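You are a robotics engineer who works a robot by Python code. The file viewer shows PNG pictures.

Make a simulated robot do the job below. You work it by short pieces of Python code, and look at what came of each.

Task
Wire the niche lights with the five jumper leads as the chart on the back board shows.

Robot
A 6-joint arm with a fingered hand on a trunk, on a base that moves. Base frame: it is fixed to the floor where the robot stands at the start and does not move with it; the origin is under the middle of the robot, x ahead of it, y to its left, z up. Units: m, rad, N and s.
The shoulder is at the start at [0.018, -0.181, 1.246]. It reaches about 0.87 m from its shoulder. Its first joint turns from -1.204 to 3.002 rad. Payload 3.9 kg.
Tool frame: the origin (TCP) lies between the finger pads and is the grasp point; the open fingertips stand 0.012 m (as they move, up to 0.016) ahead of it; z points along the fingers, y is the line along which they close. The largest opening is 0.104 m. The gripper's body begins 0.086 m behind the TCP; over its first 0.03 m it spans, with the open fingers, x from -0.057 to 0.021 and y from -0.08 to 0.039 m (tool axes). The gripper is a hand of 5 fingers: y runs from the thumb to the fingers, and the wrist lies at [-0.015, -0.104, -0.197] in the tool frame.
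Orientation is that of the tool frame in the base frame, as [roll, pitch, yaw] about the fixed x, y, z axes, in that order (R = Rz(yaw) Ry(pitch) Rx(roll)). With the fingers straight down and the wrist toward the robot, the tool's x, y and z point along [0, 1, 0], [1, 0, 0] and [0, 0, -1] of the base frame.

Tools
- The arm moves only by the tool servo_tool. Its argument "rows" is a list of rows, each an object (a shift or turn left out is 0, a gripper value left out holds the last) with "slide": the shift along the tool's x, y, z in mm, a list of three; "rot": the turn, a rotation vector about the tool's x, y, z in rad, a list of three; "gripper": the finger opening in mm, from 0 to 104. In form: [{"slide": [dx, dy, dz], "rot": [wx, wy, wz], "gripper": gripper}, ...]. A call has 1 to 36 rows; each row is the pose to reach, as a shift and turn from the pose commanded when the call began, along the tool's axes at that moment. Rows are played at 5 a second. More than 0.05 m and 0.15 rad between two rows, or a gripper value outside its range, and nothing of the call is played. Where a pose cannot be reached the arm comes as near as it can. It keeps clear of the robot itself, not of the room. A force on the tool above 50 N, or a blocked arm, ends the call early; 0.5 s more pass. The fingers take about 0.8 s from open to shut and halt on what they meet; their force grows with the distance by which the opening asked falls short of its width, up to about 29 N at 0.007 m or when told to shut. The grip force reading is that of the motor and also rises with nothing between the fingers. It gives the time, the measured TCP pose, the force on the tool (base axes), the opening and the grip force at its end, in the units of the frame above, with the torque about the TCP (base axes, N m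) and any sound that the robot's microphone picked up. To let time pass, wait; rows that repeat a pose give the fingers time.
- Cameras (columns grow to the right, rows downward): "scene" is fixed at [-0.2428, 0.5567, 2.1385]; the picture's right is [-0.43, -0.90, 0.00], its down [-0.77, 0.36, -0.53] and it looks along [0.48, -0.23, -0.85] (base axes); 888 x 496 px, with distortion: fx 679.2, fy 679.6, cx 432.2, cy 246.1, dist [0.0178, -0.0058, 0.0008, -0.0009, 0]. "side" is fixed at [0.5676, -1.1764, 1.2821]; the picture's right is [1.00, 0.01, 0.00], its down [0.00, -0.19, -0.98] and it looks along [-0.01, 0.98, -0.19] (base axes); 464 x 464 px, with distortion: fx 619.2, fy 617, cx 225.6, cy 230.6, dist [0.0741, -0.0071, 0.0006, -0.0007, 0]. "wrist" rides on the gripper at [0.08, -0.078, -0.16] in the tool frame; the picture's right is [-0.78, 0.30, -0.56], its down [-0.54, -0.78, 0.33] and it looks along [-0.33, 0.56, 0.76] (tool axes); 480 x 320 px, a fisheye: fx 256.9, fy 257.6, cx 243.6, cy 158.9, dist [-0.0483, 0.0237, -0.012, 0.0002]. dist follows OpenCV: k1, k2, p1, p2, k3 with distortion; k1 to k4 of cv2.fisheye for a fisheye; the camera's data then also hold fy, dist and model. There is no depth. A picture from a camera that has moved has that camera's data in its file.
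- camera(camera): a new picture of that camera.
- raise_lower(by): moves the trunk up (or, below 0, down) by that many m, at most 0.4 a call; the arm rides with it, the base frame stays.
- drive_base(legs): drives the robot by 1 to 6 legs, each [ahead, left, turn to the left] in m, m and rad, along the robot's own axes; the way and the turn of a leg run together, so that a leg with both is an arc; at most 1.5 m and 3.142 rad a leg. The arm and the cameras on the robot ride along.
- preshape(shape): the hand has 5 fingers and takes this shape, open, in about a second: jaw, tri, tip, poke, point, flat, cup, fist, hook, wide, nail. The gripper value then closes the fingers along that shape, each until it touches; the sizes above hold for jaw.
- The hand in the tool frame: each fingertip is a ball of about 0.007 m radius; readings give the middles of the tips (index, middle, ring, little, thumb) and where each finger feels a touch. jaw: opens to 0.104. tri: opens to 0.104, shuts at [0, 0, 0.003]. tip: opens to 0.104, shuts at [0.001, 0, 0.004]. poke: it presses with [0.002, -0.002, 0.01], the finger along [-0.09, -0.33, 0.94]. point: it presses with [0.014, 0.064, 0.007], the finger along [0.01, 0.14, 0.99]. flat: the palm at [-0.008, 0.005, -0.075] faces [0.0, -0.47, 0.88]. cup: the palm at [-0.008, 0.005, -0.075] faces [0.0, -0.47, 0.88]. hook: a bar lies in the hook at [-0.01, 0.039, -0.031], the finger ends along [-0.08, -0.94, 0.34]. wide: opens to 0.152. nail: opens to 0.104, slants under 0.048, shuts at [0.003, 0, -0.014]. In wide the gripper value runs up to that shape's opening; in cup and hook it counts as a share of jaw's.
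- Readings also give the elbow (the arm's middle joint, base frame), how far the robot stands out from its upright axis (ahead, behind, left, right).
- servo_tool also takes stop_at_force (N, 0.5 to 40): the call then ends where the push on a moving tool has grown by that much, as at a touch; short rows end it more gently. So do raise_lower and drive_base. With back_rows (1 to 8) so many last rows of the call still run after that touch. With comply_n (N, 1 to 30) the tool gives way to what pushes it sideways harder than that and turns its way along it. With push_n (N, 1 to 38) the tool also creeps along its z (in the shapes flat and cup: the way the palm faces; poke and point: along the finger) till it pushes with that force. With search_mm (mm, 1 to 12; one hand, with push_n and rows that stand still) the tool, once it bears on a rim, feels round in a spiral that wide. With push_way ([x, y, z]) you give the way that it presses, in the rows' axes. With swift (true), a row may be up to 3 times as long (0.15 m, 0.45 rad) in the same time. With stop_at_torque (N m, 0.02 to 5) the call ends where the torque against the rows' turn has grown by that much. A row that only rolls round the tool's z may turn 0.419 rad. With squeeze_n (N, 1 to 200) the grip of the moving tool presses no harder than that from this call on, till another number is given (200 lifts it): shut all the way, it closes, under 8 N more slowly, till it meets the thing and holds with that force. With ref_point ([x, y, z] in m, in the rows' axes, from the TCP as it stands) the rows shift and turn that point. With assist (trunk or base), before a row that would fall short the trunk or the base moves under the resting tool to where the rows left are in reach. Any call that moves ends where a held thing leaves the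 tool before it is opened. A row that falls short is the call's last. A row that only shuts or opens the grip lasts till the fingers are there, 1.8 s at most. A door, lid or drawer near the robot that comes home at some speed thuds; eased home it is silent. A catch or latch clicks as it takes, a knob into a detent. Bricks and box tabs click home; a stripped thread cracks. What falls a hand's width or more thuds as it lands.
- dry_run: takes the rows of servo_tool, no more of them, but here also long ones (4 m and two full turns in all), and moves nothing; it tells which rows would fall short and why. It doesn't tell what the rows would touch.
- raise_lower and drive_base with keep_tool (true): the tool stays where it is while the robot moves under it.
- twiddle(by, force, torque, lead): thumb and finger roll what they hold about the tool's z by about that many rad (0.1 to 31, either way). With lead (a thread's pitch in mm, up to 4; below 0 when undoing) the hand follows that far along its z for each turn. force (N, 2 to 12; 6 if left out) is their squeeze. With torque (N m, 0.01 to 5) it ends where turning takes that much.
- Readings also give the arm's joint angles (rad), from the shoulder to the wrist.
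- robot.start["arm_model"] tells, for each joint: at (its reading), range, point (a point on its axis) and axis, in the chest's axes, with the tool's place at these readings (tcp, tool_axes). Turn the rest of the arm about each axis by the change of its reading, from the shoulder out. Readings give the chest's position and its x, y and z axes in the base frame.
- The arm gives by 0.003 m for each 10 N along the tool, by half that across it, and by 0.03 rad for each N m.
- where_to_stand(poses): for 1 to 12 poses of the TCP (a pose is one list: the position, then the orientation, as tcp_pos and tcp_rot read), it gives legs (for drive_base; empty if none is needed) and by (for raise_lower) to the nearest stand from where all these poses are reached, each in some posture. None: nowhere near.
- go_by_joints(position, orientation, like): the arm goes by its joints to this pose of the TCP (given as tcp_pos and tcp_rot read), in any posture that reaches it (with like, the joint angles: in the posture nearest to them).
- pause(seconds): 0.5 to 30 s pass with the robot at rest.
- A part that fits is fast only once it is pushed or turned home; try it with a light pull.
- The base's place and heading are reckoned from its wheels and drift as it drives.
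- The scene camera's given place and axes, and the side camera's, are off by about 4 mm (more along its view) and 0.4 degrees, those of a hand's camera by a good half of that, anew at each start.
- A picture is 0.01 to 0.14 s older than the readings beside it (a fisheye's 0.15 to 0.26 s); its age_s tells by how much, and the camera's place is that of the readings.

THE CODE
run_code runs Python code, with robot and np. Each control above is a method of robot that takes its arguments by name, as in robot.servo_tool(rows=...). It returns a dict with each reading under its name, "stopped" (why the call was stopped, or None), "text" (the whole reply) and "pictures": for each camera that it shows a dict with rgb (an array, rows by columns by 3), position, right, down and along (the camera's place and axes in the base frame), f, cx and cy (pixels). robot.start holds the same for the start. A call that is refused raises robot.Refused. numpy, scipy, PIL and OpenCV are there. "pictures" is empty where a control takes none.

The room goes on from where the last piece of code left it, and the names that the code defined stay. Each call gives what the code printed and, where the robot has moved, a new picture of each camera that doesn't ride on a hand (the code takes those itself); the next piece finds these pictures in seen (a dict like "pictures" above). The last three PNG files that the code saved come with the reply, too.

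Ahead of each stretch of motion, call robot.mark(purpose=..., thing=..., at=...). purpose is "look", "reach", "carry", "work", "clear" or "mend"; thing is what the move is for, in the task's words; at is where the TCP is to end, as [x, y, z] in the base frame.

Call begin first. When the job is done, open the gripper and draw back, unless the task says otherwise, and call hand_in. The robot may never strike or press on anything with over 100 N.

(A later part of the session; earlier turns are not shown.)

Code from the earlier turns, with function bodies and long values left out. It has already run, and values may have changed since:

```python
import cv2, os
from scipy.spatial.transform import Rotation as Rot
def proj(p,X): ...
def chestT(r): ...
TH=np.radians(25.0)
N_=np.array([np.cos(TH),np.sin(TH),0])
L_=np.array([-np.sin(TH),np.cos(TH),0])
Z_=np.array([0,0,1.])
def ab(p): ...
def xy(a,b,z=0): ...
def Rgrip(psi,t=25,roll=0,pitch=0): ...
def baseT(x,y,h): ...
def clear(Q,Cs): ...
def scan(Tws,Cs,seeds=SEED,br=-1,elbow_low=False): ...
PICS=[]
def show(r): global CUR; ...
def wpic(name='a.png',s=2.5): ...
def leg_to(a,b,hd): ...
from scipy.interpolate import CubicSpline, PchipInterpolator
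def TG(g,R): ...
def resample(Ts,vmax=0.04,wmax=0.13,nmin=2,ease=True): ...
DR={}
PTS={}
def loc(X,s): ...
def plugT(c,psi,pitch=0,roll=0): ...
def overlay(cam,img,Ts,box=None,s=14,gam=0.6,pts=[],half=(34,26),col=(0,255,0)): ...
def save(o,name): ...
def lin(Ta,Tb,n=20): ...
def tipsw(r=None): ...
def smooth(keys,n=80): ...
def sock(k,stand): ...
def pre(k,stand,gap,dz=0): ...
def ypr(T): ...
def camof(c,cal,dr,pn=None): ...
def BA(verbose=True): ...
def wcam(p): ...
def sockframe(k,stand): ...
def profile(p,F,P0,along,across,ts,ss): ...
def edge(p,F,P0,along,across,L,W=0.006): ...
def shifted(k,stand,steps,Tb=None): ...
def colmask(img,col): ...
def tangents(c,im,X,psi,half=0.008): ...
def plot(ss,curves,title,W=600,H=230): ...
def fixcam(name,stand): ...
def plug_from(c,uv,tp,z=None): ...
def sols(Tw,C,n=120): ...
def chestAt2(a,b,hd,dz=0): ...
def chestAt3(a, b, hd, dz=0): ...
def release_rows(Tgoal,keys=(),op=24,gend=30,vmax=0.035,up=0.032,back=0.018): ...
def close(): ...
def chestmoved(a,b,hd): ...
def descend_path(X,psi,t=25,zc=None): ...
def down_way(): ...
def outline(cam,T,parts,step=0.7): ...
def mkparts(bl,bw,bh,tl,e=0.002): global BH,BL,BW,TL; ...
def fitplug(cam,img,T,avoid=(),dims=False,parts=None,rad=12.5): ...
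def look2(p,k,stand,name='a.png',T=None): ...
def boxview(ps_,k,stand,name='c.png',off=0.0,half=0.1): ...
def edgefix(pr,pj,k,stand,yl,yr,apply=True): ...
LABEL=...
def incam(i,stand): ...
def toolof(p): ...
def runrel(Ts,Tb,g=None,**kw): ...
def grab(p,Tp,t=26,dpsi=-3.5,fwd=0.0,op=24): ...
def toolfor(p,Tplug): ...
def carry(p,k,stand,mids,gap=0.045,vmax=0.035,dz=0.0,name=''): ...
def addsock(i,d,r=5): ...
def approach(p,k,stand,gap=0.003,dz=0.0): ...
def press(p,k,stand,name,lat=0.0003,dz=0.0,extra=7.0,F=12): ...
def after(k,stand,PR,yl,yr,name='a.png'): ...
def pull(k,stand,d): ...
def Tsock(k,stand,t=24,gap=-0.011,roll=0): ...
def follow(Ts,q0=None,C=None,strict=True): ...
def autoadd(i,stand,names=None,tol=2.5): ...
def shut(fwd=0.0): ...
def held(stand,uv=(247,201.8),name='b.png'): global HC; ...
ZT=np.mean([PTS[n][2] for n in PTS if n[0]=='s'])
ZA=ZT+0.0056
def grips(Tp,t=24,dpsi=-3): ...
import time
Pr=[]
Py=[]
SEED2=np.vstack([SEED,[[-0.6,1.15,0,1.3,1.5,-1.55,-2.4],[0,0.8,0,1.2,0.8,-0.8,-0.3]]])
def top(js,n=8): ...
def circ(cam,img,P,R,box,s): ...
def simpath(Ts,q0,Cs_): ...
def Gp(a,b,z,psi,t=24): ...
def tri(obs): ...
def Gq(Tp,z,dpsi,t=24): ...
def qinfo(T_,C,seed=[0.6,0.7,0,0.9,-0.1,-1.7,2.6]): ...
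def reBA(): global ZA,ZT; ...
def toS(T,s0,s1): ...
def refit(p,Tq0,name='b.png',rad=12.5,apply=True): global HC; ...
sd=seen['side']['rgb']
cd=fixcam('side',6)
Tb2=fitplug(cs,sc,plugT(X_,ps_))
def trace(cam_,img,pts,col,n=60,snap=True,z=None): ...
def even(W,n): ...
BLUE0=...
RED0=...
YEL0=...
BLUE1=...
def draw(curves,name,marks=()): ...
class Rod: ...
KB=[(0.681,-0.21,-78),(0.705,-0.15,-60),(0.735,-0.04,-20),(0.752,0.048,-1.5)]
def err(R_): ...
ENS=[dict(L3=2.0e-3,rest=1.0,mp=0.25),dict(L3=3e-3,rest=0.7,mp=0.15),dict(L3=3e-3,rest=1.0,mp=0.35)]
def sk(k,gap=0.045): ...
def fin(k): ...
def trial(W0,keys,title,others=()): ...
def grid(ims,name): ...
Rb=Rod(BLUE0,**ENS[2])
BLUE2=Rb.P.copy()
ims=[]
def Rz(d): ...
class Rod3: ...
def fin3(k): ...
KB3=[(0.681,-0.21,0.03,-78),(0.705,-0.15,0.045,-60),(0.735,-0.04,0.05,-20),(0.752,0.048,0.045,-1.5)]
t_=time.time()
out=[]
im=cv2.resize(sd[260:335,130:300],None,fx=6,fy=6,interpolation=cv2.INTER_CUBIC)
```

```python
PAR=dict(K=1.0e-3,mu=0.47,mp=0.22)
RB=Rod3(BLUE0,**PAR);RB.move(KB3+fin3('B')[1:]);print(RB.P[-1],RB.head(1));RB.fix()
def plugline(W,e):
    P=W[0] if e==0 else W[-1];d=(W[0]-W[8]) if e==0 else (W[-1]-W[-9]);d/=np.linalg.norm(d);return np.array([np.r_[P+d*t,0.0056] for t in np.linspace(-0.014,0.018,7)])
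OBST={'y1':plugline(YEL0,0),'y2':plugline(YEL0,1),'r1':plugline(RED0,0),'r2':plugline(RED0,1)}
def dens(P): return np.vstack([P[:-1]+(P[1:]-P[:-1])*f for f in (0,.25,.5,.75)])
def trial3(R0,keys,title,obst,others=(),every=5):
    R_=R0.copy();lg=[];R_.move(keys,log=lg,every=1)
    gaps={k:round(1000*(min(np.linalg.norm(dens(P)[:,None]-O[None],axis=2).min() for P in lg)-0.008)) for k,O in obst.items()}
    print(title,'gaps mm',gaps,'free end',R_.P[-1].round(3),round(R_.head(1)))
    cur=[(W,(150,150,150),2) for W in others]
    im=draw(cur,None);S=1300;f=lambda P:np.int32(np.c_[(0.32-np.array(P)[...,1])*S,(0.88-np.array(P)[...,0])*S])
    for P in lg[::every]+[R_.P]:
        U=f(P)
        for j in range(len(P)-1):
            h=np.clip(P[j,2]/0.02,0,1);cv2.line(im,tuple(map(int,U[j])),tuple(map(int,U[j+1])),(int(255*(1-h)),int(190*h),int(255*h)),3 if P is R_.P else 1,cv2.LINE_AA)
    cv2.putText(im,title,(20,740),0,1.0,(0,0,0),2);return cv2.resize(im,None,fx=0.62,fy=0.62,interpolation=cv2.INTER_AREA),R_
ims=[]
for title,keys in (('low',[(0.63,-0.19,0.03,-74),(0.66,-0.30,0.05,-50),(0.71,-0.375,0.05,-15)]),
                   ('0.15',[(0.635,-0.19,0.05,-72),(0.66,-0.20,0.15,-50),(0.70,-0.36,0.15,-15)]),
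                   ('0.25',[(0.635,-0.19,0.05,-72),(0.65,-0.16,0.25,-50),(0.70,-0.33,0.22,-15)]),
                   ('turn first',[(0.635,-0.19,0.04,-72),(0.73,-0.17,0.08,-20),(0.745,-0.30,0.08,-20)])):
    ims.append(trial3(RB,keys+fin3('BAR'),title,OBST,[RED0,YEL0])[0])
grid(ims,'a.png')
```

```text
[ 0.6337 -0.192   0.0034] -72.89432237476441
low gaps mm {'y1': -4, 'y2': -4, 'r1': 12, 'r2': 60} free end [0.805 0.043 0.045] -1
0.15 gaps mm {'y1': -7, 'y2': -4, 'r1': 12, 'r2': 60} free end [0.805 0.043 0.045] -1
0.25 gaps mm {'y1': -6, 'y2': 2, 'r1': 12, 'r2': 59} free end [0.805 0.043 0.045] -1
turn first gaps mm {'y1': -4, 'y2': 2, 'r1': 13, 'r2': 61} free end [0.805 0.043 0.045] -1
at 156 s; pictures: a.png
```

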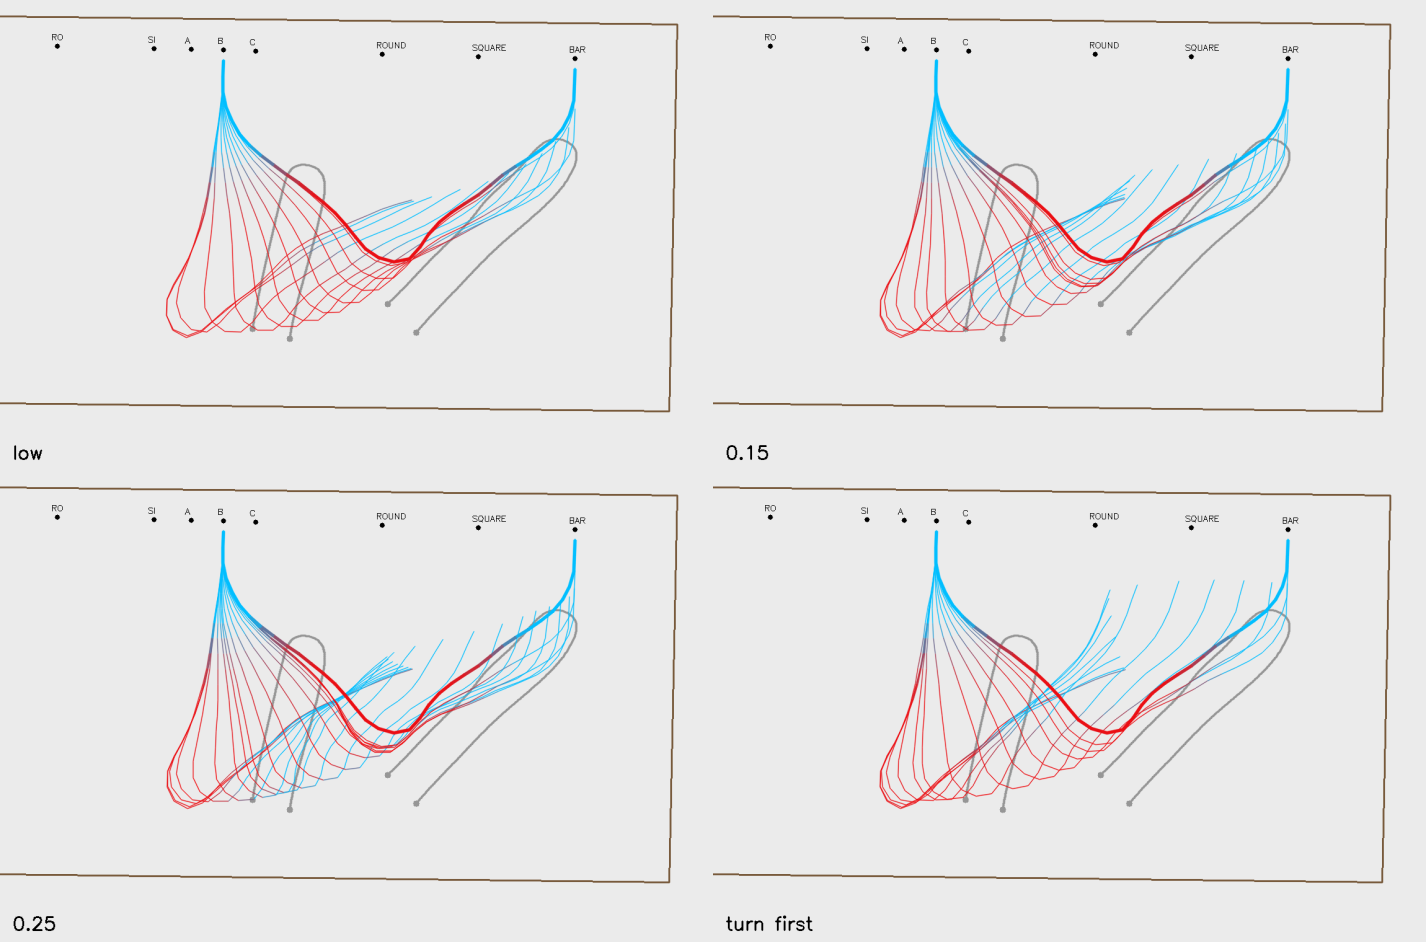

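```python
ims=[]
for title,keys in (('left high .2',[(0.635,-0.19,0.04,-70),(0.70,-0.10,0.20,-20),(0.73,-0.20,0.22,-10),(0.735,-0.33,0.12,-10)]),
                   ('left high .3',[(0.635,-0.19,0.04,-70),(0.68,-0.10,0.29,-25),(0.70,-0.22,0.29,-15),(0.73,-0.34,0.14,-10)]),
                   ('board .15',[(0.635,-0.19,0.04,-70),(0.70,-0.13,0.10,-25),(0.77,-0.12,0.15,0),(0.76,-0.30,0.12,-5)]),
                   ('up .3',[(0.635,-0.19,0.04,-70),(0.63,-0.13,0.20,-50),(0.66,-0.12,0.33,-30),(0.70,-0.28,0.27,-15)])):
    ims.append(trial3(RB,keys+fin3('BAR'),title,OBST,[RED0,YEL0])[0])
grid(ims,'a.png')
```

```text
left high .2 gaps mm {'y1': -5, 'y2': 5, 'r1': 13, 'r2': 61} free end [0.805 0.043 0.045] -1
left high .3 gaps mm {'y1': -7, 'y2': 8, 'r1': 12, 'r2': 60} free end [0.805 0.043 0.045] -1
board .15 gaps mm {'y1': -5, 'y2': 8, 'r1': 14, 'r2': 61} free end [0.805 0.043 0.045] -1
up .3 gaps mm {'y1': -6, 'y2': 7, 'r1': 11, 'r2': 59} free end [0.805 0.043 0.045] -1
at 156 s; pictures: a.png
```

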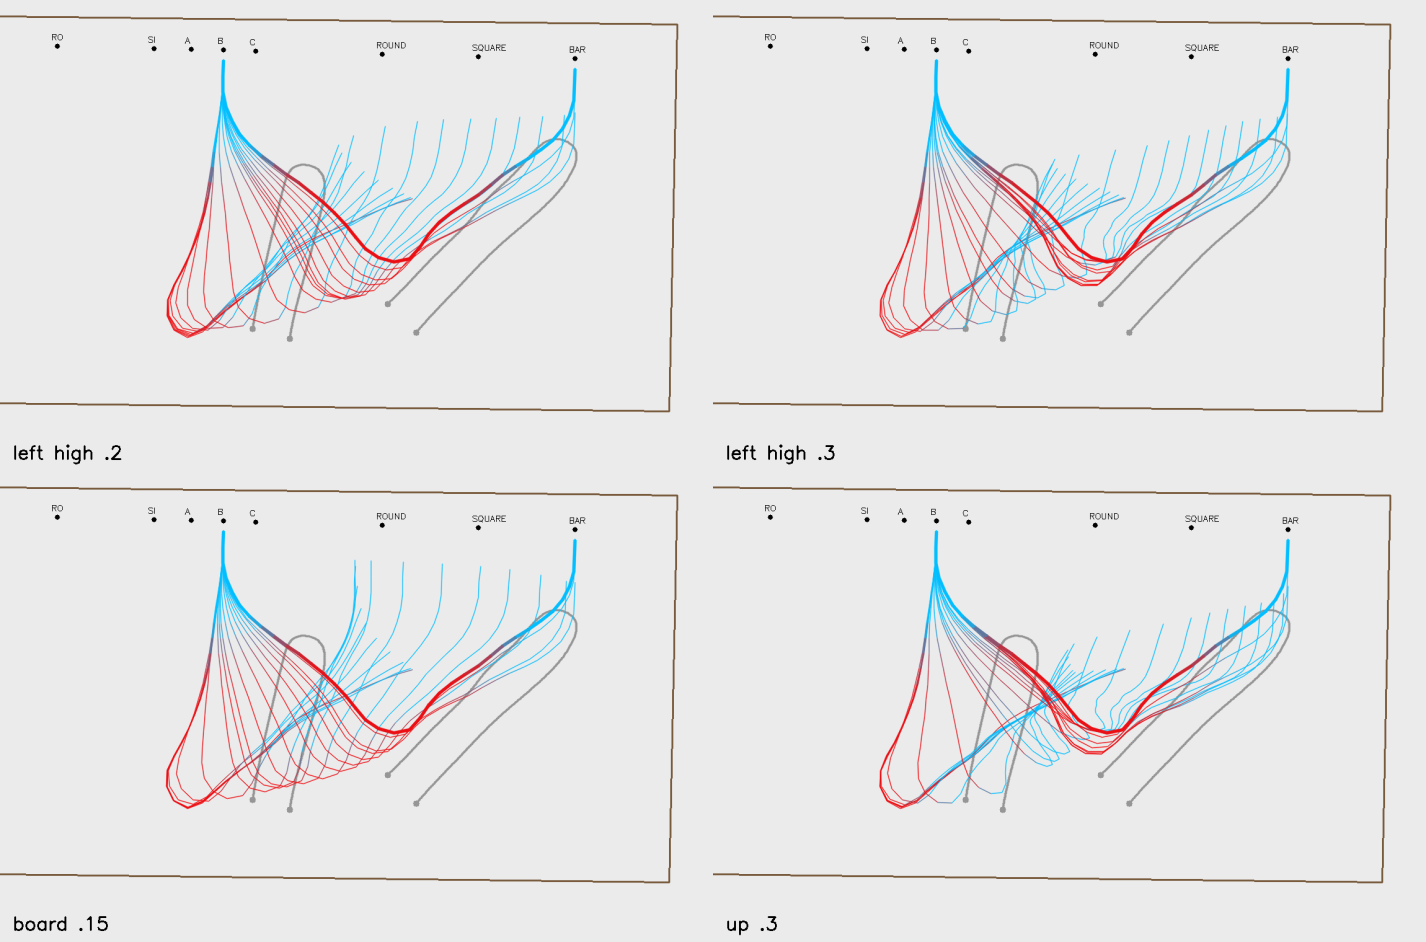

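```python
Pr6=[toS(T_,5,6) for T_ in Pr];Py6=[toS(T_,5,6) for T_ in Py]
G=[(a,b,hd,dz) for a in (0.06,0.122) for b in np.arange(-0.15,0.36,0.025) for hd in range(-20,41,5) for dz in (0.02,-0.04,-0.10)]
Cs=np.array([chestAt3(*g) for g in G])
r2n=plugT(xy(0.48,-0.21,ZA),25+115);y2n=plugT(xy(0.463,-0.045,ZA),25+128)
Tws=np.array([Tsock('BAR',6),Tsock('BAR',6,gap=0.045),Gq(Pr6[0],0.005,-3),Gq(Pr6[0],0.04,-3),Tsock('SQUARE',6),Tsock('SQUARE',6,gap=0.045),Gq(r2n,0.005,-3),Tsock('A',6),Gq(Py6[0],0.005,-3),Tsock('ROUND',6),Gq(y2n,0.005,-3),Tsock('C',6)])
names=['BAR','h','r1','h','SQ','h','r2','A','y1','RD','y2','C']
t_=time.time();S_,Q_=scan(Tws,Cs,SEED2[[0,1,2,4,6]],-1);print(time.time()-t_)
S_=np.minimum(S_,(Q_[...,3]-0.2)*1.0)
for js in ([0,1,2,3,4,5],[2,3,4,5],[2,3,4,5,6,7],list(range(2,12))):
    top(js,6);i=np.argmax(S_[:,js].min(1));print(Q_[i,js].round(2))
```

```text
31.851503610610962
['BAR', 'h', 'r1', 'h', 'SQ', 'h']
   [ 0.06 -0.1  40.    0.02] [ 0.59  0.56  0.57  0.46  0.5   0.46  0.29 -9.    0.23 -0.08  0.25 -9.  ]
   [ 0.06 -0.12 40.    0.02] [ 0.6   0.53  0.57  0.47  0.46  0.45  0.38 -9.    0.13 -9.    0.09 -9.  ]
   [ 0.06 -0.03 25.   -0.04] [ 0.44  0.6   0.53  0.42  0.47  0.4   0.12 -9.    0.14  0.2   0.31 -9.  ]
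   [ 0.06 -0.05 35.    0.02] [ 0.4   0.67  0.52  0.4   0.41  0.51  0.28 -9.    0.29 -0.06  0.39 -9.  ]
   [ 0.06 -0.15 40.    0.02] [ 0.6   0.5   0.58  0.47  0.39  0.4   0.46 -9.    0.02 -9.   -0.09 -9.  ]
   [ 0.06 -0.08 35.    0.02] [ 0.43  0.63  0.61  0.51  0.38  0.45  0.36 -9.    0.18 -9.    0.24 -9.  ]
[[ 0.38  0.64  0.    0.79 -0.17 -1.26  2.25]
 [ 0.08  0.69  0.    1.2  -0.05 -1.44  2.37]
 [-0.58  0.85  0.    1.94  1.07 -0.54  0.15]
 [-0.69  1.02  0.    2.03  0.99 -0.43  0.37]
 [ 0.57  0.44  0.    0.7  -0.4  -1.35  2.32]
 [ 0.31  0.44  0.    1.11 -0.33 -1.55  2.33]]
['r1', 'h', 'SQ', 'h']
   [ 0.06 -0.1  40.    0.02] [ 0.59  0.56  0.57  0.46  0.5   0.46  0.29 -9.    0.23 -0.08  0.25 -9.  ]
   [ 0.06 -0.12 40.    0.02] [ 0.6   0.53  0.57  0.47  0.46  0.45  0.38 -9.    0.13 -9.    0.09 -9.  ]
   [ 0.06 -0.03 25.   -0.04] [ 0.44  0.6   0.53  0.42  0.47  0.4   0.12 -9.    0.14  0.2   0.31 -9.  ]
   [ 0.06 -0.05 35.    0.02] [ 0.4   0.67  0.52  0.4   0.41  0.51  0.28 -9.    0.29 -0.06  0.39 -9.  ]
   [ 0.06 -0.15 40.    0.02] [ 0.6   0.5   0.58  0.47  0.39  0.4   0.46 -9.    0.02 -9.   -0.09 -9.  ]
   [ 0.12  0.1  15.    0.02] [-9.    0.65  0.77  0.59  0.38  0.39  0.25 -9.    0.29  0.21  0.48 -9.  ]
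[[-0.58  0.85  0.    1.94  1.07 -0.54  0.15]
 [-0.69  1.02  0.    2.03  0.99 -0.43  0.37]
 [ 0.57  0.44  0.    0.7  -0.4  -1.35  2.32]
 [ 0.31  0.44  0.    1.11 -0.33 -1.55  2.33]]
['r1', 'h', 'SQ', 'h', 'r2', 'A']
   [ 0.12  0.22  0.   -0.1 ] [-9.    0.17  0.63  0.54  0.12  0.59  0.25  0.09  0.13  0.48  0.41  0.21]
   [ 0.12  0.17 10.   -0.04] [-9.    0.56  0.51  0.29  0.42  0.54  0.07  0.11  0.4   0.33  0.4   0.21]
   [ 0.12  0.2   0.   -0.1 ] [-9.    0.4   0.64  0.55  0.28  0.49  0.2   0.06  0.08  0.44  0.36  0.17]
   [ 0.12  0.2  10.   -0.04] [-9.    0.41  0.49  0.29  0.33  0.61  0.04  0.23  0.45  0.4   0.42  0.19]
   [ 0.12  0.12 25.    0.02] [0.15 0.71 0.32 0.   0.63 0.68 0.01 0.01 0.61 0.43 0.36 0.1 ]
   [ 0.12  0.17  0.   -0.1 ] [-9.    0.54  0.67  0.57  0.37  0.4   0.18 -0.09  0.04  0.39  0.32  0.14]
[[ 0.08  1.01  0.    1.61  1.73 -1.37 -0.63]
 [ 0.07  1.12  0.    1.67  1.82 -1.34 -0.57]
 [ 1.11  0.26  0.    0.32 -0.56 -0.99  1.79]
 [ 0.77  0.31  0.    0.96 -0.39 -1.27  1.65]
 [-0.38  1.46  0.    1.65  2.22 -0.75 -0.64]
 [ 1.03 -0.31  0.    0.45 -0.93 -1.38  2.17]]
['r1', 'h', 'SQ', 'h', 'r2', 'A', 'y1', 'RD', 'y2', 'C']
   [ 0.12  0.22  0.   -0.1 ] [-9.    0.17  0.63  0.54  0.12  0.59  0.25  0.09  0.13  0.48  0.41  0.21]
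   [ 0.12  0.17 10.   -0.04] [-9.    0.56  0.51  0.29  0.42  0.54  0.07  0.11  0.4   0.33  0.4   0.21]
   [ 0.12  0.2   0.   -0.1 ] [-9.    0.4   0.64  0.55  0.28  0.49  0.2   0.06  0.08  0.44  0.36  0.17]
   [ 0.12  0.2  10.   -0.04] [-9.    0.41  0.49  0.29  0.33  0.61  0.04  0.23  0.45  0.4   0.42  0.19]
   [ 0.12  0.12 25.    0.02] [0.15 0.71 0.32 0.   0.63 0.68 0.01 0.01 0.61 0.43 0.36 0.1 ]
   [ 0.12  0.17  0.   -0.1 ] [-9.    0.54  0.67  0.57  0.37  0.4   0.18 -0.09  0.04  0.39  0.32  0.14]
[[ 0.08  1.01  0.    1.61  1.73 -1.37 -0.63]
 [ 0.07  1.12  0.    1.67  1.82 -1.34 -0.57]
 [ 1.11  0.26  0.    0.32 -0.56 -0.99  1.79]
 [ 0.77  0.31  0.    0.96 -0.39 -1.27  1.65]
 [-0.38  1.46  0.    1.65  2.22 -0.75 -0.64]
 [ 1.03 -0.31  0.    0.45 -0.93 -1.38  2.17]
 [ 0.19  0.52  0.    1.92  1.38 -1.88 -0.61]
 [ 0.94  0.08  0.    0.69 -0.64 -1.25  1.82]
 [-0.25  1.07  0.    2.11  1.51 -0.98 -0.17]
 [ 0.95 -0.19  0.    0.65 -0.85 -1.37  2.  ]]
at 156 s; pictures: none, as the robot has not moved
```

```python
G=[(a,b,hd,-0.04) for a in (0.03,0.05,0.07,0.09) for b in np.arange(-0.15,0.06,0.02) for hd in range(14,41,3)]
Cs=np.array([chestmoved(*g[:3]) for g in G])
Tws=np.array([Tsock('BAR',6,gap=-0.018),Tsock('BAR',6,gap=0.045),Gq(Pr6[0],0.005,-3),Gq(Pr6[0],0.05,-3),Tsock('SQUARE',6,gap=-0.018),Tsock('SQUARE',6,gap=0.045),Gq(r2n,0.005,-3),Gq(r2n,0.04,5)])
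names=['BAR','h','r1','h','SQ','h','r2','h']
S_,Q_=scan(Tws,Cs,SEED2[[0,1,6]],-1);S_=np.minimum(S_,(Q_[...,3]-0.2)*1.0)
top(list(range(8)),8);i=np.argmax(S_.min(1));print(Q_[i].round(2))
for b in (0.28,0.30,0.32):
  for hd in (8,12,16):
    C=chestmoved(0.122,b,hd)
    print(b,hd,' | '.join(qinfo(T_,C) for T_ in (Gq(Tb2,0.005,-3),Gq(Tb2,0.005,2),Gq(Tb2,0.035,4),Gp(0.716,-0.196,ZT+0.13,8))))
```

```text
['BAR', 'h', 'r1', 'h', 'SQ', 'h', 'r2', 'h']
   [ 0.05 -0.13 32.   -0.04] [0.59 0.43 0.46 0.34 0.41 0.27 0.34 0.26]
   [ 0.05 -0.11 29.   -0.04] [0.5  0.47 0.48 0.36 0.34 0.24 0.35 0.3 ]
   [ 0.05 -0.15 35.   -0.04] [0.58 0.38 0.44 0.32 0.46 0.3  0.33 0.23]
   [ 0.05 -0.09 26.   -0.04] [0.39 0.53 0.51 0.39 0.25 0.22 0.37 0.32]
   [ 0.05 -0.15 32.   -0.04] [0.58 0.41 0.46 0.35 0.35 0.21 0.33 0.26]
   [ 0.07 -0.13 32.   -0.04] [0.56 0.38 0.4  0.28 0.44 0.23 0.3  0.19]
   [ 0.07 -0.15 35.   -0.04] [0.51 0.33 0.38 0.27 0.45 0.27 0.29 0.19]
   [ 0.03 -0.15 35.   -0.04] [0.46 0.43 0.49 0.38 0.19 0.36 0.37 0.3 ]
[[ 0.65  0.47  0.    0.79 -0.38 -1.37  2.12]
 [ 0.36  0.51  0.    1.24 -0.28 -1.58  2.15]
 [-0.29  0.66  0.    2.06  0.95 -0.97  0.16]
 [-0.32  0.81  0.    2.17  0.98 -0.94  0.31]
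 [ 0.82  0.26  0.    0.61 -0.58 -1.4   2.24]
 [ 0.54  0.25  0.    1.09 -0.54 -1.62  2.18]
 [-0.61  0.77  0.    2.18  0.5  -0.67  0.78]
 [-0.73  1.1   0.    2.22  0.55 -0.49  0.94]]
0.28 8 ok m0.07 j4 0.30 | ok m0.16 j4 0.52 | ok m0.11 j4 0.73 | ok m0.39 j4 1.23
0.28 12 ok m0.09 j4 0.54 | ok m0.16 j4 0.68 | ok m0.06 j4 0.85 | ok m0.34 j4 1.31
0.28 16 ok m0.08 j4 0.69 | ok m0.10 j4 0.80 | ok m0.00 j4 0.96 | ok m0.30 j4 1.39
0.3 8 NO m0.07 j4 0.13 | ok m0.17 j4 0.42 | ok m0.16 j4 0.67 | ok m0.42 j4 1.19
0.3 12 ok m0.10 j4 0.42 | ok m0.18 j4 0.60 | ok m0.10 j4 0.80 | ok m0.38 j4 1.28
0.3 16 ok m0.10 j4 0.61 | ok m0.15 j4 0.74 | ok m0.05 j4 0.91 | ok m0.34 j4 1.36
0.32 8 NO m0.16 j4 0.50 | ok m0.16 j4 0.21 | ok m0.22 j4 0.59 | ok m0.46 j4 1.15
0.32 12 ok m0.09 j4 0.13 | ok m0.19 j4 0.50 | ok m0.15 j4 0.73 | ok m0.41 j4 1.24
0.32 16 ok m0.12 j4 0.49 | ok m0.18 j4 0.65 | ok m0.09 j4 0.85 | ok m0.38 j4 1.33
at 156 s; pictures: none, as the robot has not moved
```

```python
ST=(0.122,0.30,12)
Cnew=chestmoved(*ST);Cnow=chestT(CUR)
H=Gq(Tb2,0.062,18);H[:3,3]+=-0.006*N_+0.02*L_
print(qinfo(H,Cnew))
Hn=Cnow@np.linalg.inv(Cnew)@H;print(ab(Hn[:3,3]),np.degrees(np.arctan2(Hn[1,0],Hn[0,0]))-25,'camera',ab((Hn@np.r_[0.08,-0.078,-0.16,1])[:3]))
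mid=Gp(0.762,0.025,0.918,15)
path,rows=release_rows(Hn,[mid],op=24,gend=23,up=0.034,back=0.02)
Qs=follow(path)
robot.mark(purpose="clear",thing="blue lead's plug in SPLITTER B",at=[float(x) for x in Hn[:3,3]])
r=robot.servo_tool(rows=rows,squeeze_n=14);show(r)
assert r['stopped'] is None
robot.mark(purpose="reach",thing="blue lead's second plug",at=[float(x) for x in Gq(Tb2,0.009,0)[:3,3]])
r=robot.drive_base(legs=[leg_to(*ST)]);show(r)
p=wpic('a.png');i=len(PICS)-1
autoadd(i,7,tol=6)
cam=wcam(p);print({n:(proj(cam,loc(PTS[n],6))*2.5).round(0).tolist() for n in PTS if 0<proj(cam,loc(PTS[n],6))[0]<480 and 0<proj(cam,loc(PTS[n],6))[1]<320})
```

```text
ok m0.02 j4 1.19
[ 0.7345 -0.0367  0.8865] -40.30140395039885 camera [0.7911 0.0176 1.0652]
follow: n 12 err 0.0 margin 0.02 cond 0.09 self 0.056 room 0.087 maxstep 0.09 q_end [ 0.44  0.47  0.    1.19 -0.28 -1.99  2.55]
t 160.6 stop None | abz [ 0.7308 -0.0371  0.8883] F abz [-0.2  0.7  0.9] open 0.0237 gf 0.0 
   q [0.428, 0.466, 0.0, 1.232, -0.279, -2.012, 2.553] base [-0.0083, 0.3057, 0.925]
    ["joints allow a turn about the tool's z of: [0.0, -2.443]"]
t 161.9 stop None | abz [ 0.6209 -0.173   0.8859] F abz [ 0.3 -0.1 -1.4] open 0.0237 gf 0.0 
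   q [0.428, 0.468, 0.0, 1.232, -0.278, -2.011, 2.552] base [-0.0129, 0.3249, 0.647]
pic 61
61 [('s12', [-0.0, 1.2], 'ok'), ('s13', [-0.1, 0.4], 'ok')]
{'SQUARE': [9.0, 534.0], 's12': [51.0, 514.0], 's13': [503.0, 170.0], 's8': [738.0, 554.0], 's9': [800.0, 539.0]}
at 162 s; pictures: scene, side, a.png
```

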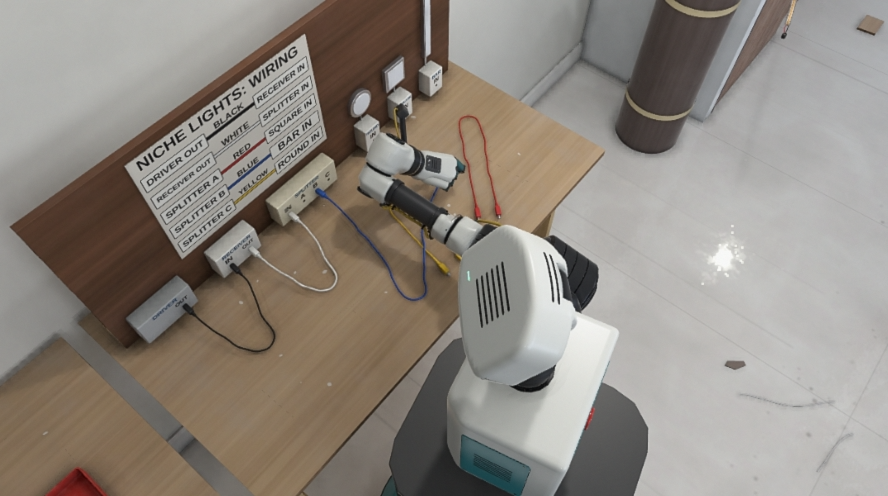

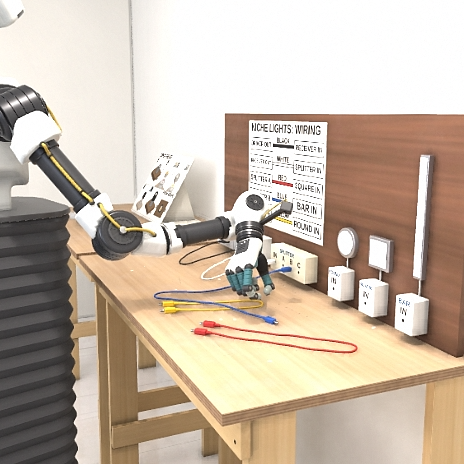

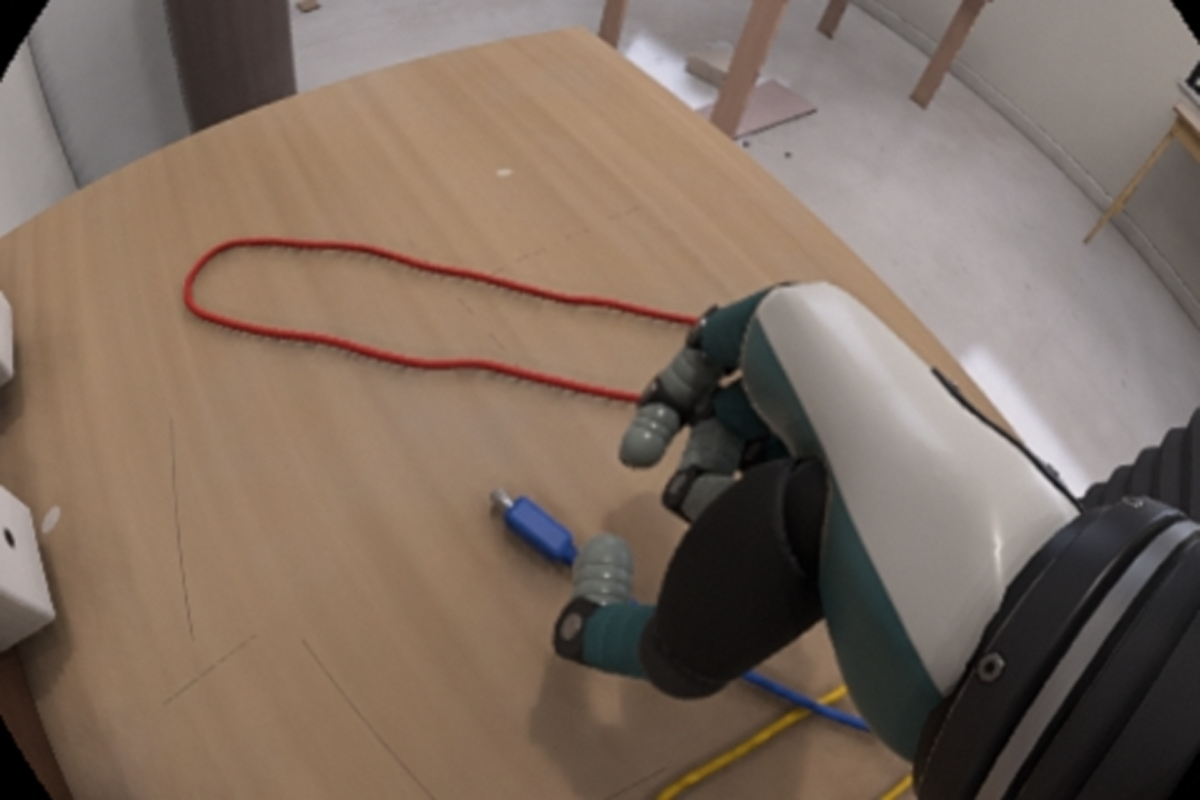

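```python
reBA();print(DR[6],DR[7]);cam=wcam(p)
T_=toS(Tb2,6,7);Tp=fitplug(cam,p['rgb'],T_,[(241,224)],rad=13);print(ab(T_[:3,3]),ab(Tp[:3,3]),ypr(Tp))
save(overlay(cam,p['rgb'],[Tp],s=12,half=(36,30),gam=.9),'a.png')
C=chestT(CUR)
for d_ in (-3,0,3): print(d_,[qinfo(Gq(Tp,z,d_),C) for z in (0.004,0.009,0.022)])
```

```text
table z 0.8385 socket z 0.8833
[ 0.0064 -0.0087  0.013 ] [ 0.0064 -0.0081  0.0107]
fit [ 0.48  0.31 -0.09] -0.2389
[ 0.629  -0.1898  0.8441] [ 0.6295 -0.1902  0.8441] [-49.3  -0.    0. ]
-3 ['ok m0.10 j4 0.38', 'ok m0.11 j4 0.43', 'ok m0.13 j4 0.53']
0 ['ok m0.15 j4 0.51', 'ok m0.16 j4 0.54', 'ok m0.16 j4 0.62']
3 ['ok m0.19 j4 0.60', 'ok m0.20 j4 0.63', 'ok m0.15 j4 0.70']
at 162 s; pictures: a.png
```

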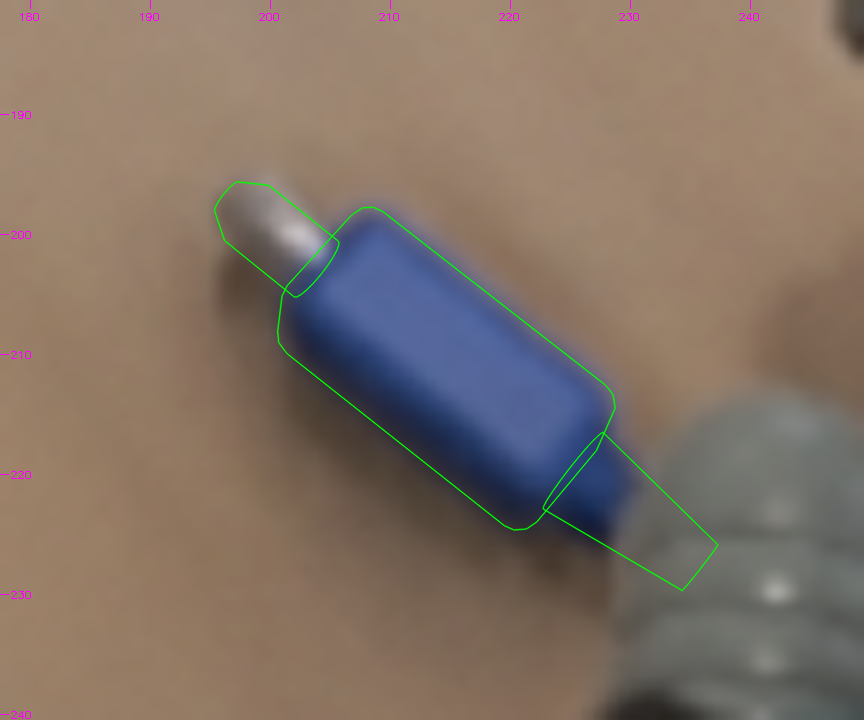

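```python
def grab(p,Tp,t=24,dpsi=-3,fwd=-0.0015,op=22):
    Tb=toolof(p);R=Rgrip(ypr(Tp)[0]+dpsi,t);X=Tp[:3,3]+fwd*Tp[:3,0];g=lambda z:TG([X[0],X[1],ZT+0.009+z],R)
    pth=resample(lin(Tb,g(0.013)),vmax=0.014,wmax=0.1,ease=False,nmin=1)+[g(z) for z in (0.007,0.003,0.001,-0.001,-0.003,-0.005)]
    follow(pth);r=runrel(pth,Tb,(op,op),stop_at_force=3);print('tips over table',(tipsw()[[0,4],2]-ZT).round(4));return r
def atplug(stand,Tp):
    p=wpic(None);i=len(PICS)-1;autoadd(i,stand,tol=3.5);cam=wcam(p)
    Tq=fitplug(cam,p['rgb'],Tp,proj(cam,tipsw()[[0,4]]),rad=11);T=toolof(p)
    print('plug px',proj(cam,Tq[:3,3]),'yaw in hand',round(ypr(Tq)[0]-np.degrees(np.arctan2(T[1,0],T[0,0])),1))
    save(overlay(cam,p['rgb'],[Tq],(200,150,300,240),8,gam=.8,pts=tipsw()[[0,4]]),'a.png');return p,Tq
r=grab(p,Tp,dpsi=-1,fwd=-0.002,op=23)
p,Tq=atplug(7,Tp)
```

```text
follow: n 10 err 0.0 margin 0.03 cond 0.032 self 0.075 room 0.077 maxstep 0.2 q_end [ 0.77  0.43  0.    0.49 -0.27 -1.77  2.87]
t 165.4 stop stopped in row 10: the force on the tool changed by as much as was asked; the commanded pose now lies on the row's line, as far along as the tool got | abz [ 0.6303 -0.1914  0.8346] F abz [-0.  -1.   0.6] open 0.0228 gf 0.2 
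   q [0.717, 0.433, 0.0, 0.604, -0.257, -1.834, 2.862] base [-0.0129, 0.3249, 0.649]
    ['touch: [[-0.0032, 0.0218, -0.008], -, -, -, [-0.0021, -0.0213, -0.0078]]', "joints allow a turn about the tool's z of: [0.175, -5.76]", "stopped in row 10: the force on the tool changed by as much as was asked; the commanded pose now lies on the row's line, as far along as the tool got"]
tips over table [0.009  0.0109]
pic 62
62 [('s13', [0.2, -0.1], 'ok')]
fit [ 0.06 -0.44  0.29] -0.2049
plug px [245.637  199.8988] yaw in hand 1.8
at 165 s; pictures: scene, side, a.png
```

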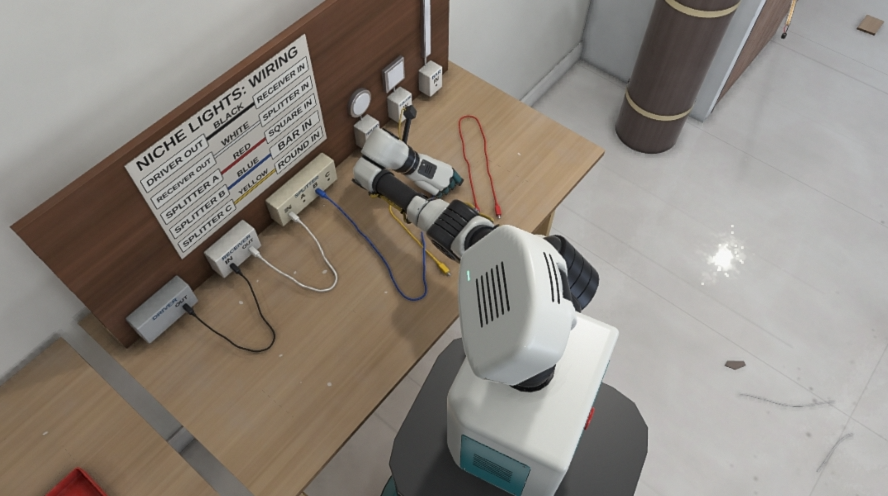

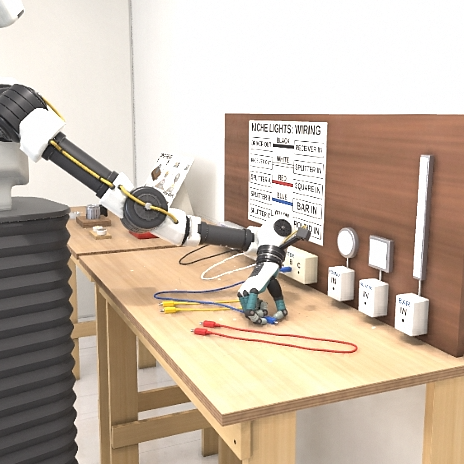

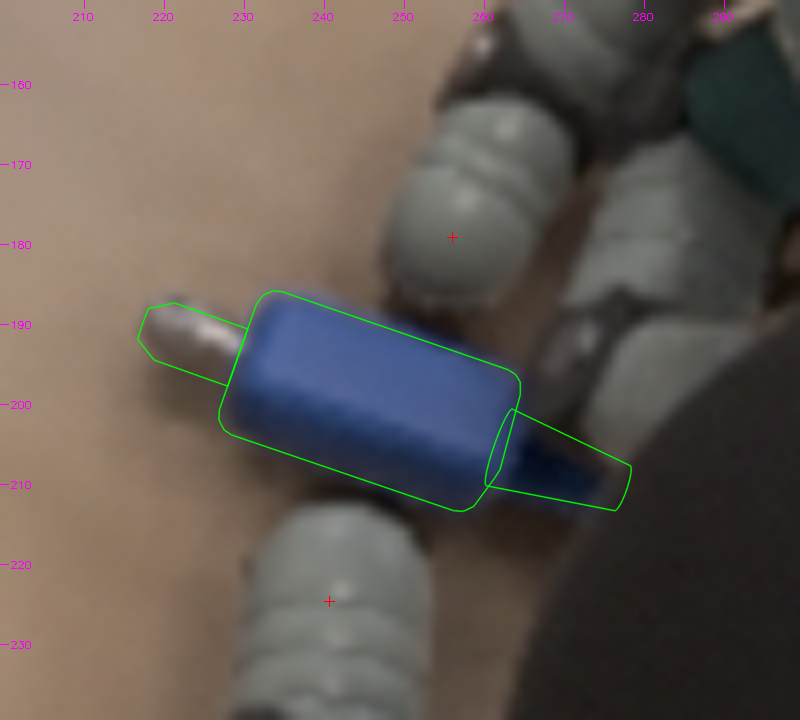

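```python
r=shut(0.0)
p=held(7,uv=(245.5,201.5))
ST=(0.055,-0.06,26)
Cnew=chestmoved(*ST);Cnow=chestT(CUR)
Pg=pre('BAR',7,0.06,0.075);H=toolfor(p,Pg);print(qinfo(H,Cnew,[0.2,0.6,0,1.2,-0.2,-1.4,2.2]))
Hn=Cnow@np.linalg.inv(Cnew)@H;print(ab(Hn[:3,3]),np.degrees(np.arctan2(Hn[1,0],Hn[0,0]))-25)
Tb=toolof(p);k0=Tb.copy();k0[2,3]+=0.008;k1=Tb.copy();k1[2,3]+=0.022
mid=toolfor(p,plugT(xy(0.665,-0.18,0.905),-22))
path=[k0]+resample(smooth([k0,k1,mid,Hn]),vmax=0.035);Qs=follow(path,strict=False);print(Qs.round(2))
x0=CUR['robot x, y, heading'];a0,b0=ab([x0[0],x0[1],0])[:2];h0=np.degrees(x0[2]-TH)
lg_=leg_to(*ST);print(lg_)
def ride(leg,T,q,n=6):
    B0=baseT(*CUR['robot x, y, heading'])
    for f in np.linspace(0,1,n):
        th=leg[2]*f;v=np.array(leg[:2])*f*np.sinc(th/2/np.pi);c,s=np.cos(th/2),np.sin(th/2)
        M=B0@baseT(c*v[0]-s*v[1],s*v[0]+c*v[1],th)@np.linalg.inv(B0);T_=M@T
        print('base',ab((M@B0)[:3,3])[:2].round(3),'tcp',ab(T_[:3,3]).round(3),'camera',ab((T_@np.r_[0.08,-0.078,-0.16,1])[:3]).round(3),'room',clear(q[None],(M@chestT(CUR))[None])[1].round(3))
ride(lg_,Hn,Qs[-1])
```

```text
t 167.1 stop None | abz [ 0.6298 -0.1922  0.8335] F abz [-0.9  0.3  2.4] open 0.0081 gf 5.8 
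   q [0.719, 0.433, 0.0, 0.595, -0.258, -1.829, 2.862] base [-0.0129, 0.3249, 0.649]
    ['mean force: [-0.47, -0.51, 2.3]', 'touch: [[0.0033, 0.0057, -0.0109], -, -, -, [0.0028, -0.0081, -0.0141]]', "joints allow a turn about the tool's z of: [0.175, -5.76]"]
[0.0033, 0.0104, -0.014] [0.0035, -0.0129, -0.0158] tips over table [0.0091 0.0109]
pic 63
63 [('s13', [0.5, -0.2], 'ok')]
axis over table by the pinch 0.0057
fit [-0.77 -0.29 -0.16] -0.2079
plug px [246.6239 201.4715] yaw in hand 2.7 in tool [ 0.0029 -0.0009 -0.0104]
ok m0.32 j4 1.38
[ 0.6998 -0.1824  0.9476] -17.79374904537844
follow: n 11 err 0.0 margin 0.09 cond 0.04 self 0.078 room 0.09 maxstep 0.16 q_end [ 0.41  0.58  0.    1.38 -0.2  -1.69  1.99]
[[ 0.74  0.44  0.    0.58 -0.26 -1.83  2.85]
 [ 0.7   0.45  0.    0.69 -0.25 -1.9   2.82]
 [ 0.63  0.46  0.    0.85 -0.27 -1.92  2.7 ]
 [ 0.6   0.45  0.    0.93 -0.31 -1.9   2.6 ]
 [ 0.57  0.45  0.    0.99 -0.33 -1.86  2.49]
 [ 0.54  0.47  0.    1.08 -0.34 -1.83  2.39]
 [ 0.51  0.48  0.    1.16 -0.33 -1.8   2.29]
 [ 0.47  0.51  0.    1.24 -0.3  -1.77  2.18]
 [ 0.44  0.54  0.    1.31 -0.26 -1.73  2.09]
 [ 0.42  0.57  0.    1.36 -0.22 -1.7   2.02]
 [ 0.41  0.58  0.    1.38 -0.2  -1.69  1.99]]
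[-0.1849051091220154, -0.3177838832453408, 0.24111791851710807]
base [0.126 0.3  ] tcp [ 0.7   -0.182  0.948] camera [ 0.731 -0.111  1.127] room [0.14]
base [0.105 0.229] tcp [ 0.701 -0.225  0.948] camera [ 0.729 -0.152  1.127] room [0.14]
base [0.087 0.158] tcp [ 0.705 -0.267  0.948] camera [ 0.729 -0.193  1.127] room [0.14]
base [0.073 0.086] tcp [ 0.711 -0.309  0.948] camera [ 0.731 -0.234  1.127] room [0.14]
base [0.062 0.013] tcp [ 0.718 -0.35   0.948] camera [ 0.735 -0.274  1.127] room [0.14]
base [ 0.055 -0.06 ] tcp [ 0.728 -0.391  0.948] camera [ 0.741 -0.315  1.127] room [0.14]
at 167 s; pictures: scene, side, b.png
```

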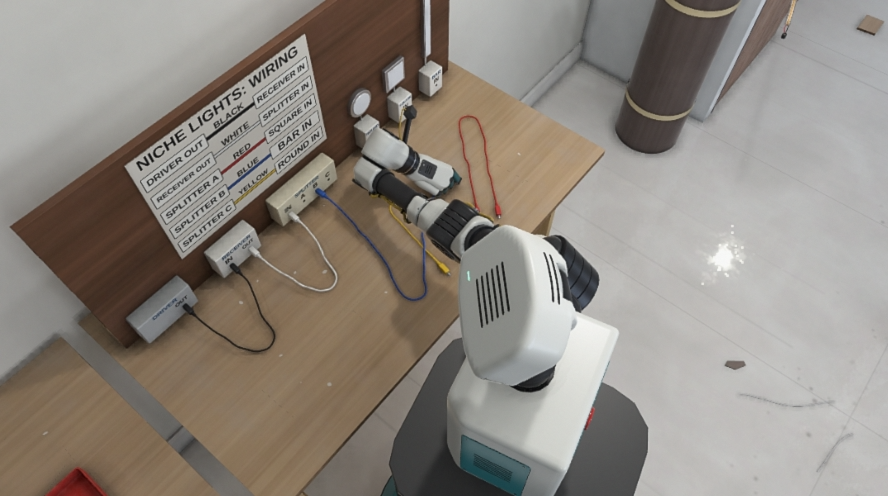

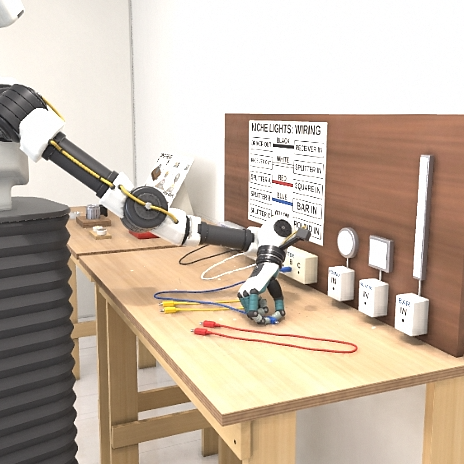

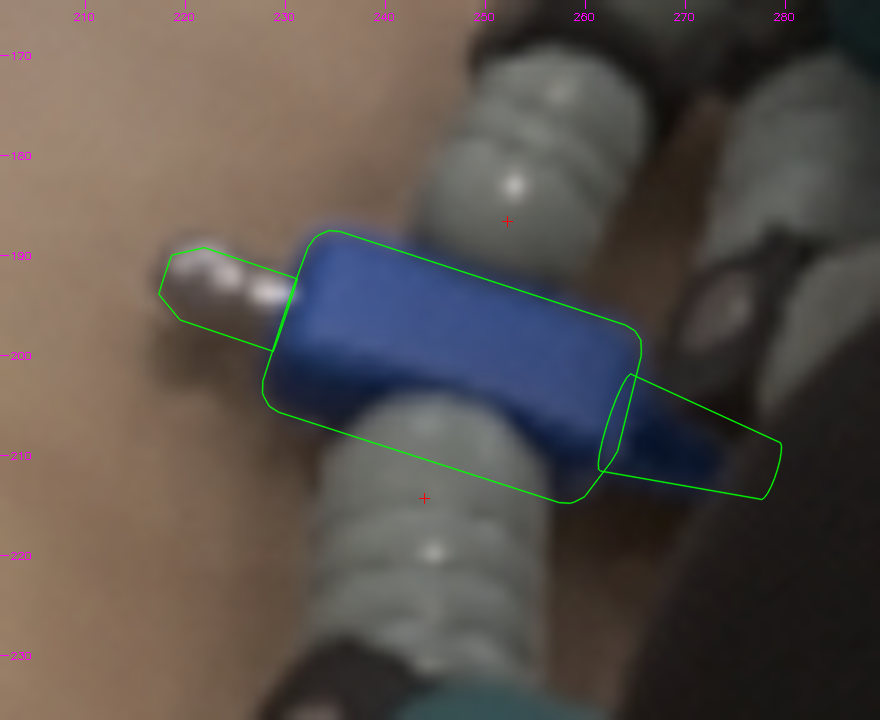

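```python
Pg=pre('BAR',7,0.055,0.06);H=toolfor(p,Pg);Hn=Cnow@np.linalg.inv(Cnew)@H
path=[k0]+resample(smooth([k0,k1,mid,Hn]),vmax=0.035);follow(path)
robot.mark(purpose="carry",thing="blue lead's second plug to "+LABEL['BAR'],at=[float(x) for x in toolfor(p,pre('BAR',7,0))[:3,3]])
r=runrel(path,Tb,(0,0),squeeze_n=14)
assert r['stopped'] is None and r['opening']>0.003
r=robot.drive_base(legs=[leg_to(*ST)]);show(r)
p=wpic('a.png');i=len(PICS)-1
autoadd(i,8,tol=6)
cam=wcam(p);print({n:(proj(cam,loc(PTS[n],7))*2.5).round(0).tolist() for n in PTS if 0<proj(cam,loc(PTS[n],7))[0]<480 and 0<proj(cam,loc(PTS[n],7))[1]<320})
look2(p,'BAR',8,'b.png')
```

```text
follow: n 11 err 0.0 margin 0.09 cond 0.04 self 0.078 room 0.09 maxstep 0.16 q_end [ 0.42  0.57  0.    1.33 -0.22 -1.64  2.  ]
t 169.8 stop None | abz [ 0.7029 -0.1826  0.932 ] F abz [ 0.3 -0.5 -0.1] open 0.0071 gf 6.1 
   q [0.414, 0.559, 0.0, 1.351, -0.23, -1.662, 1.995] base [-0.0129, 0.3249, 0.649]
    ['touch: [[0.0019, 0.004, -0.0143], -, -, -, [0.0017, -0.0071, -0.0143]]', "joints allow a turn about the tool's z of: [1.222, -2.094]"]
t 173.2 stop None | abz [ 0.7288 -0.3987  0.9328] F abz [-0.2  1.  -0.4] open 0.007 gf 5.8 
   q [0.414, 0.559, 0.0, 1.353, -0.232, -1.663, 1.997] base [0.0777, -0.0435, 0.88]
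    ['touch: [[0.0035, 0.0048, -0.0128], -, -, -, [0.0032, -0.0068, -0.0151]]']
pic 64
64 [('s13', [2.6, 0.7], 'ok')]
{'BAR': [375.0, 512.0], 's12': [314.0, 734.0], 's13': [933.0, 728.0]}
at 173 s; pictures: scene, side, a.png, b.png
```

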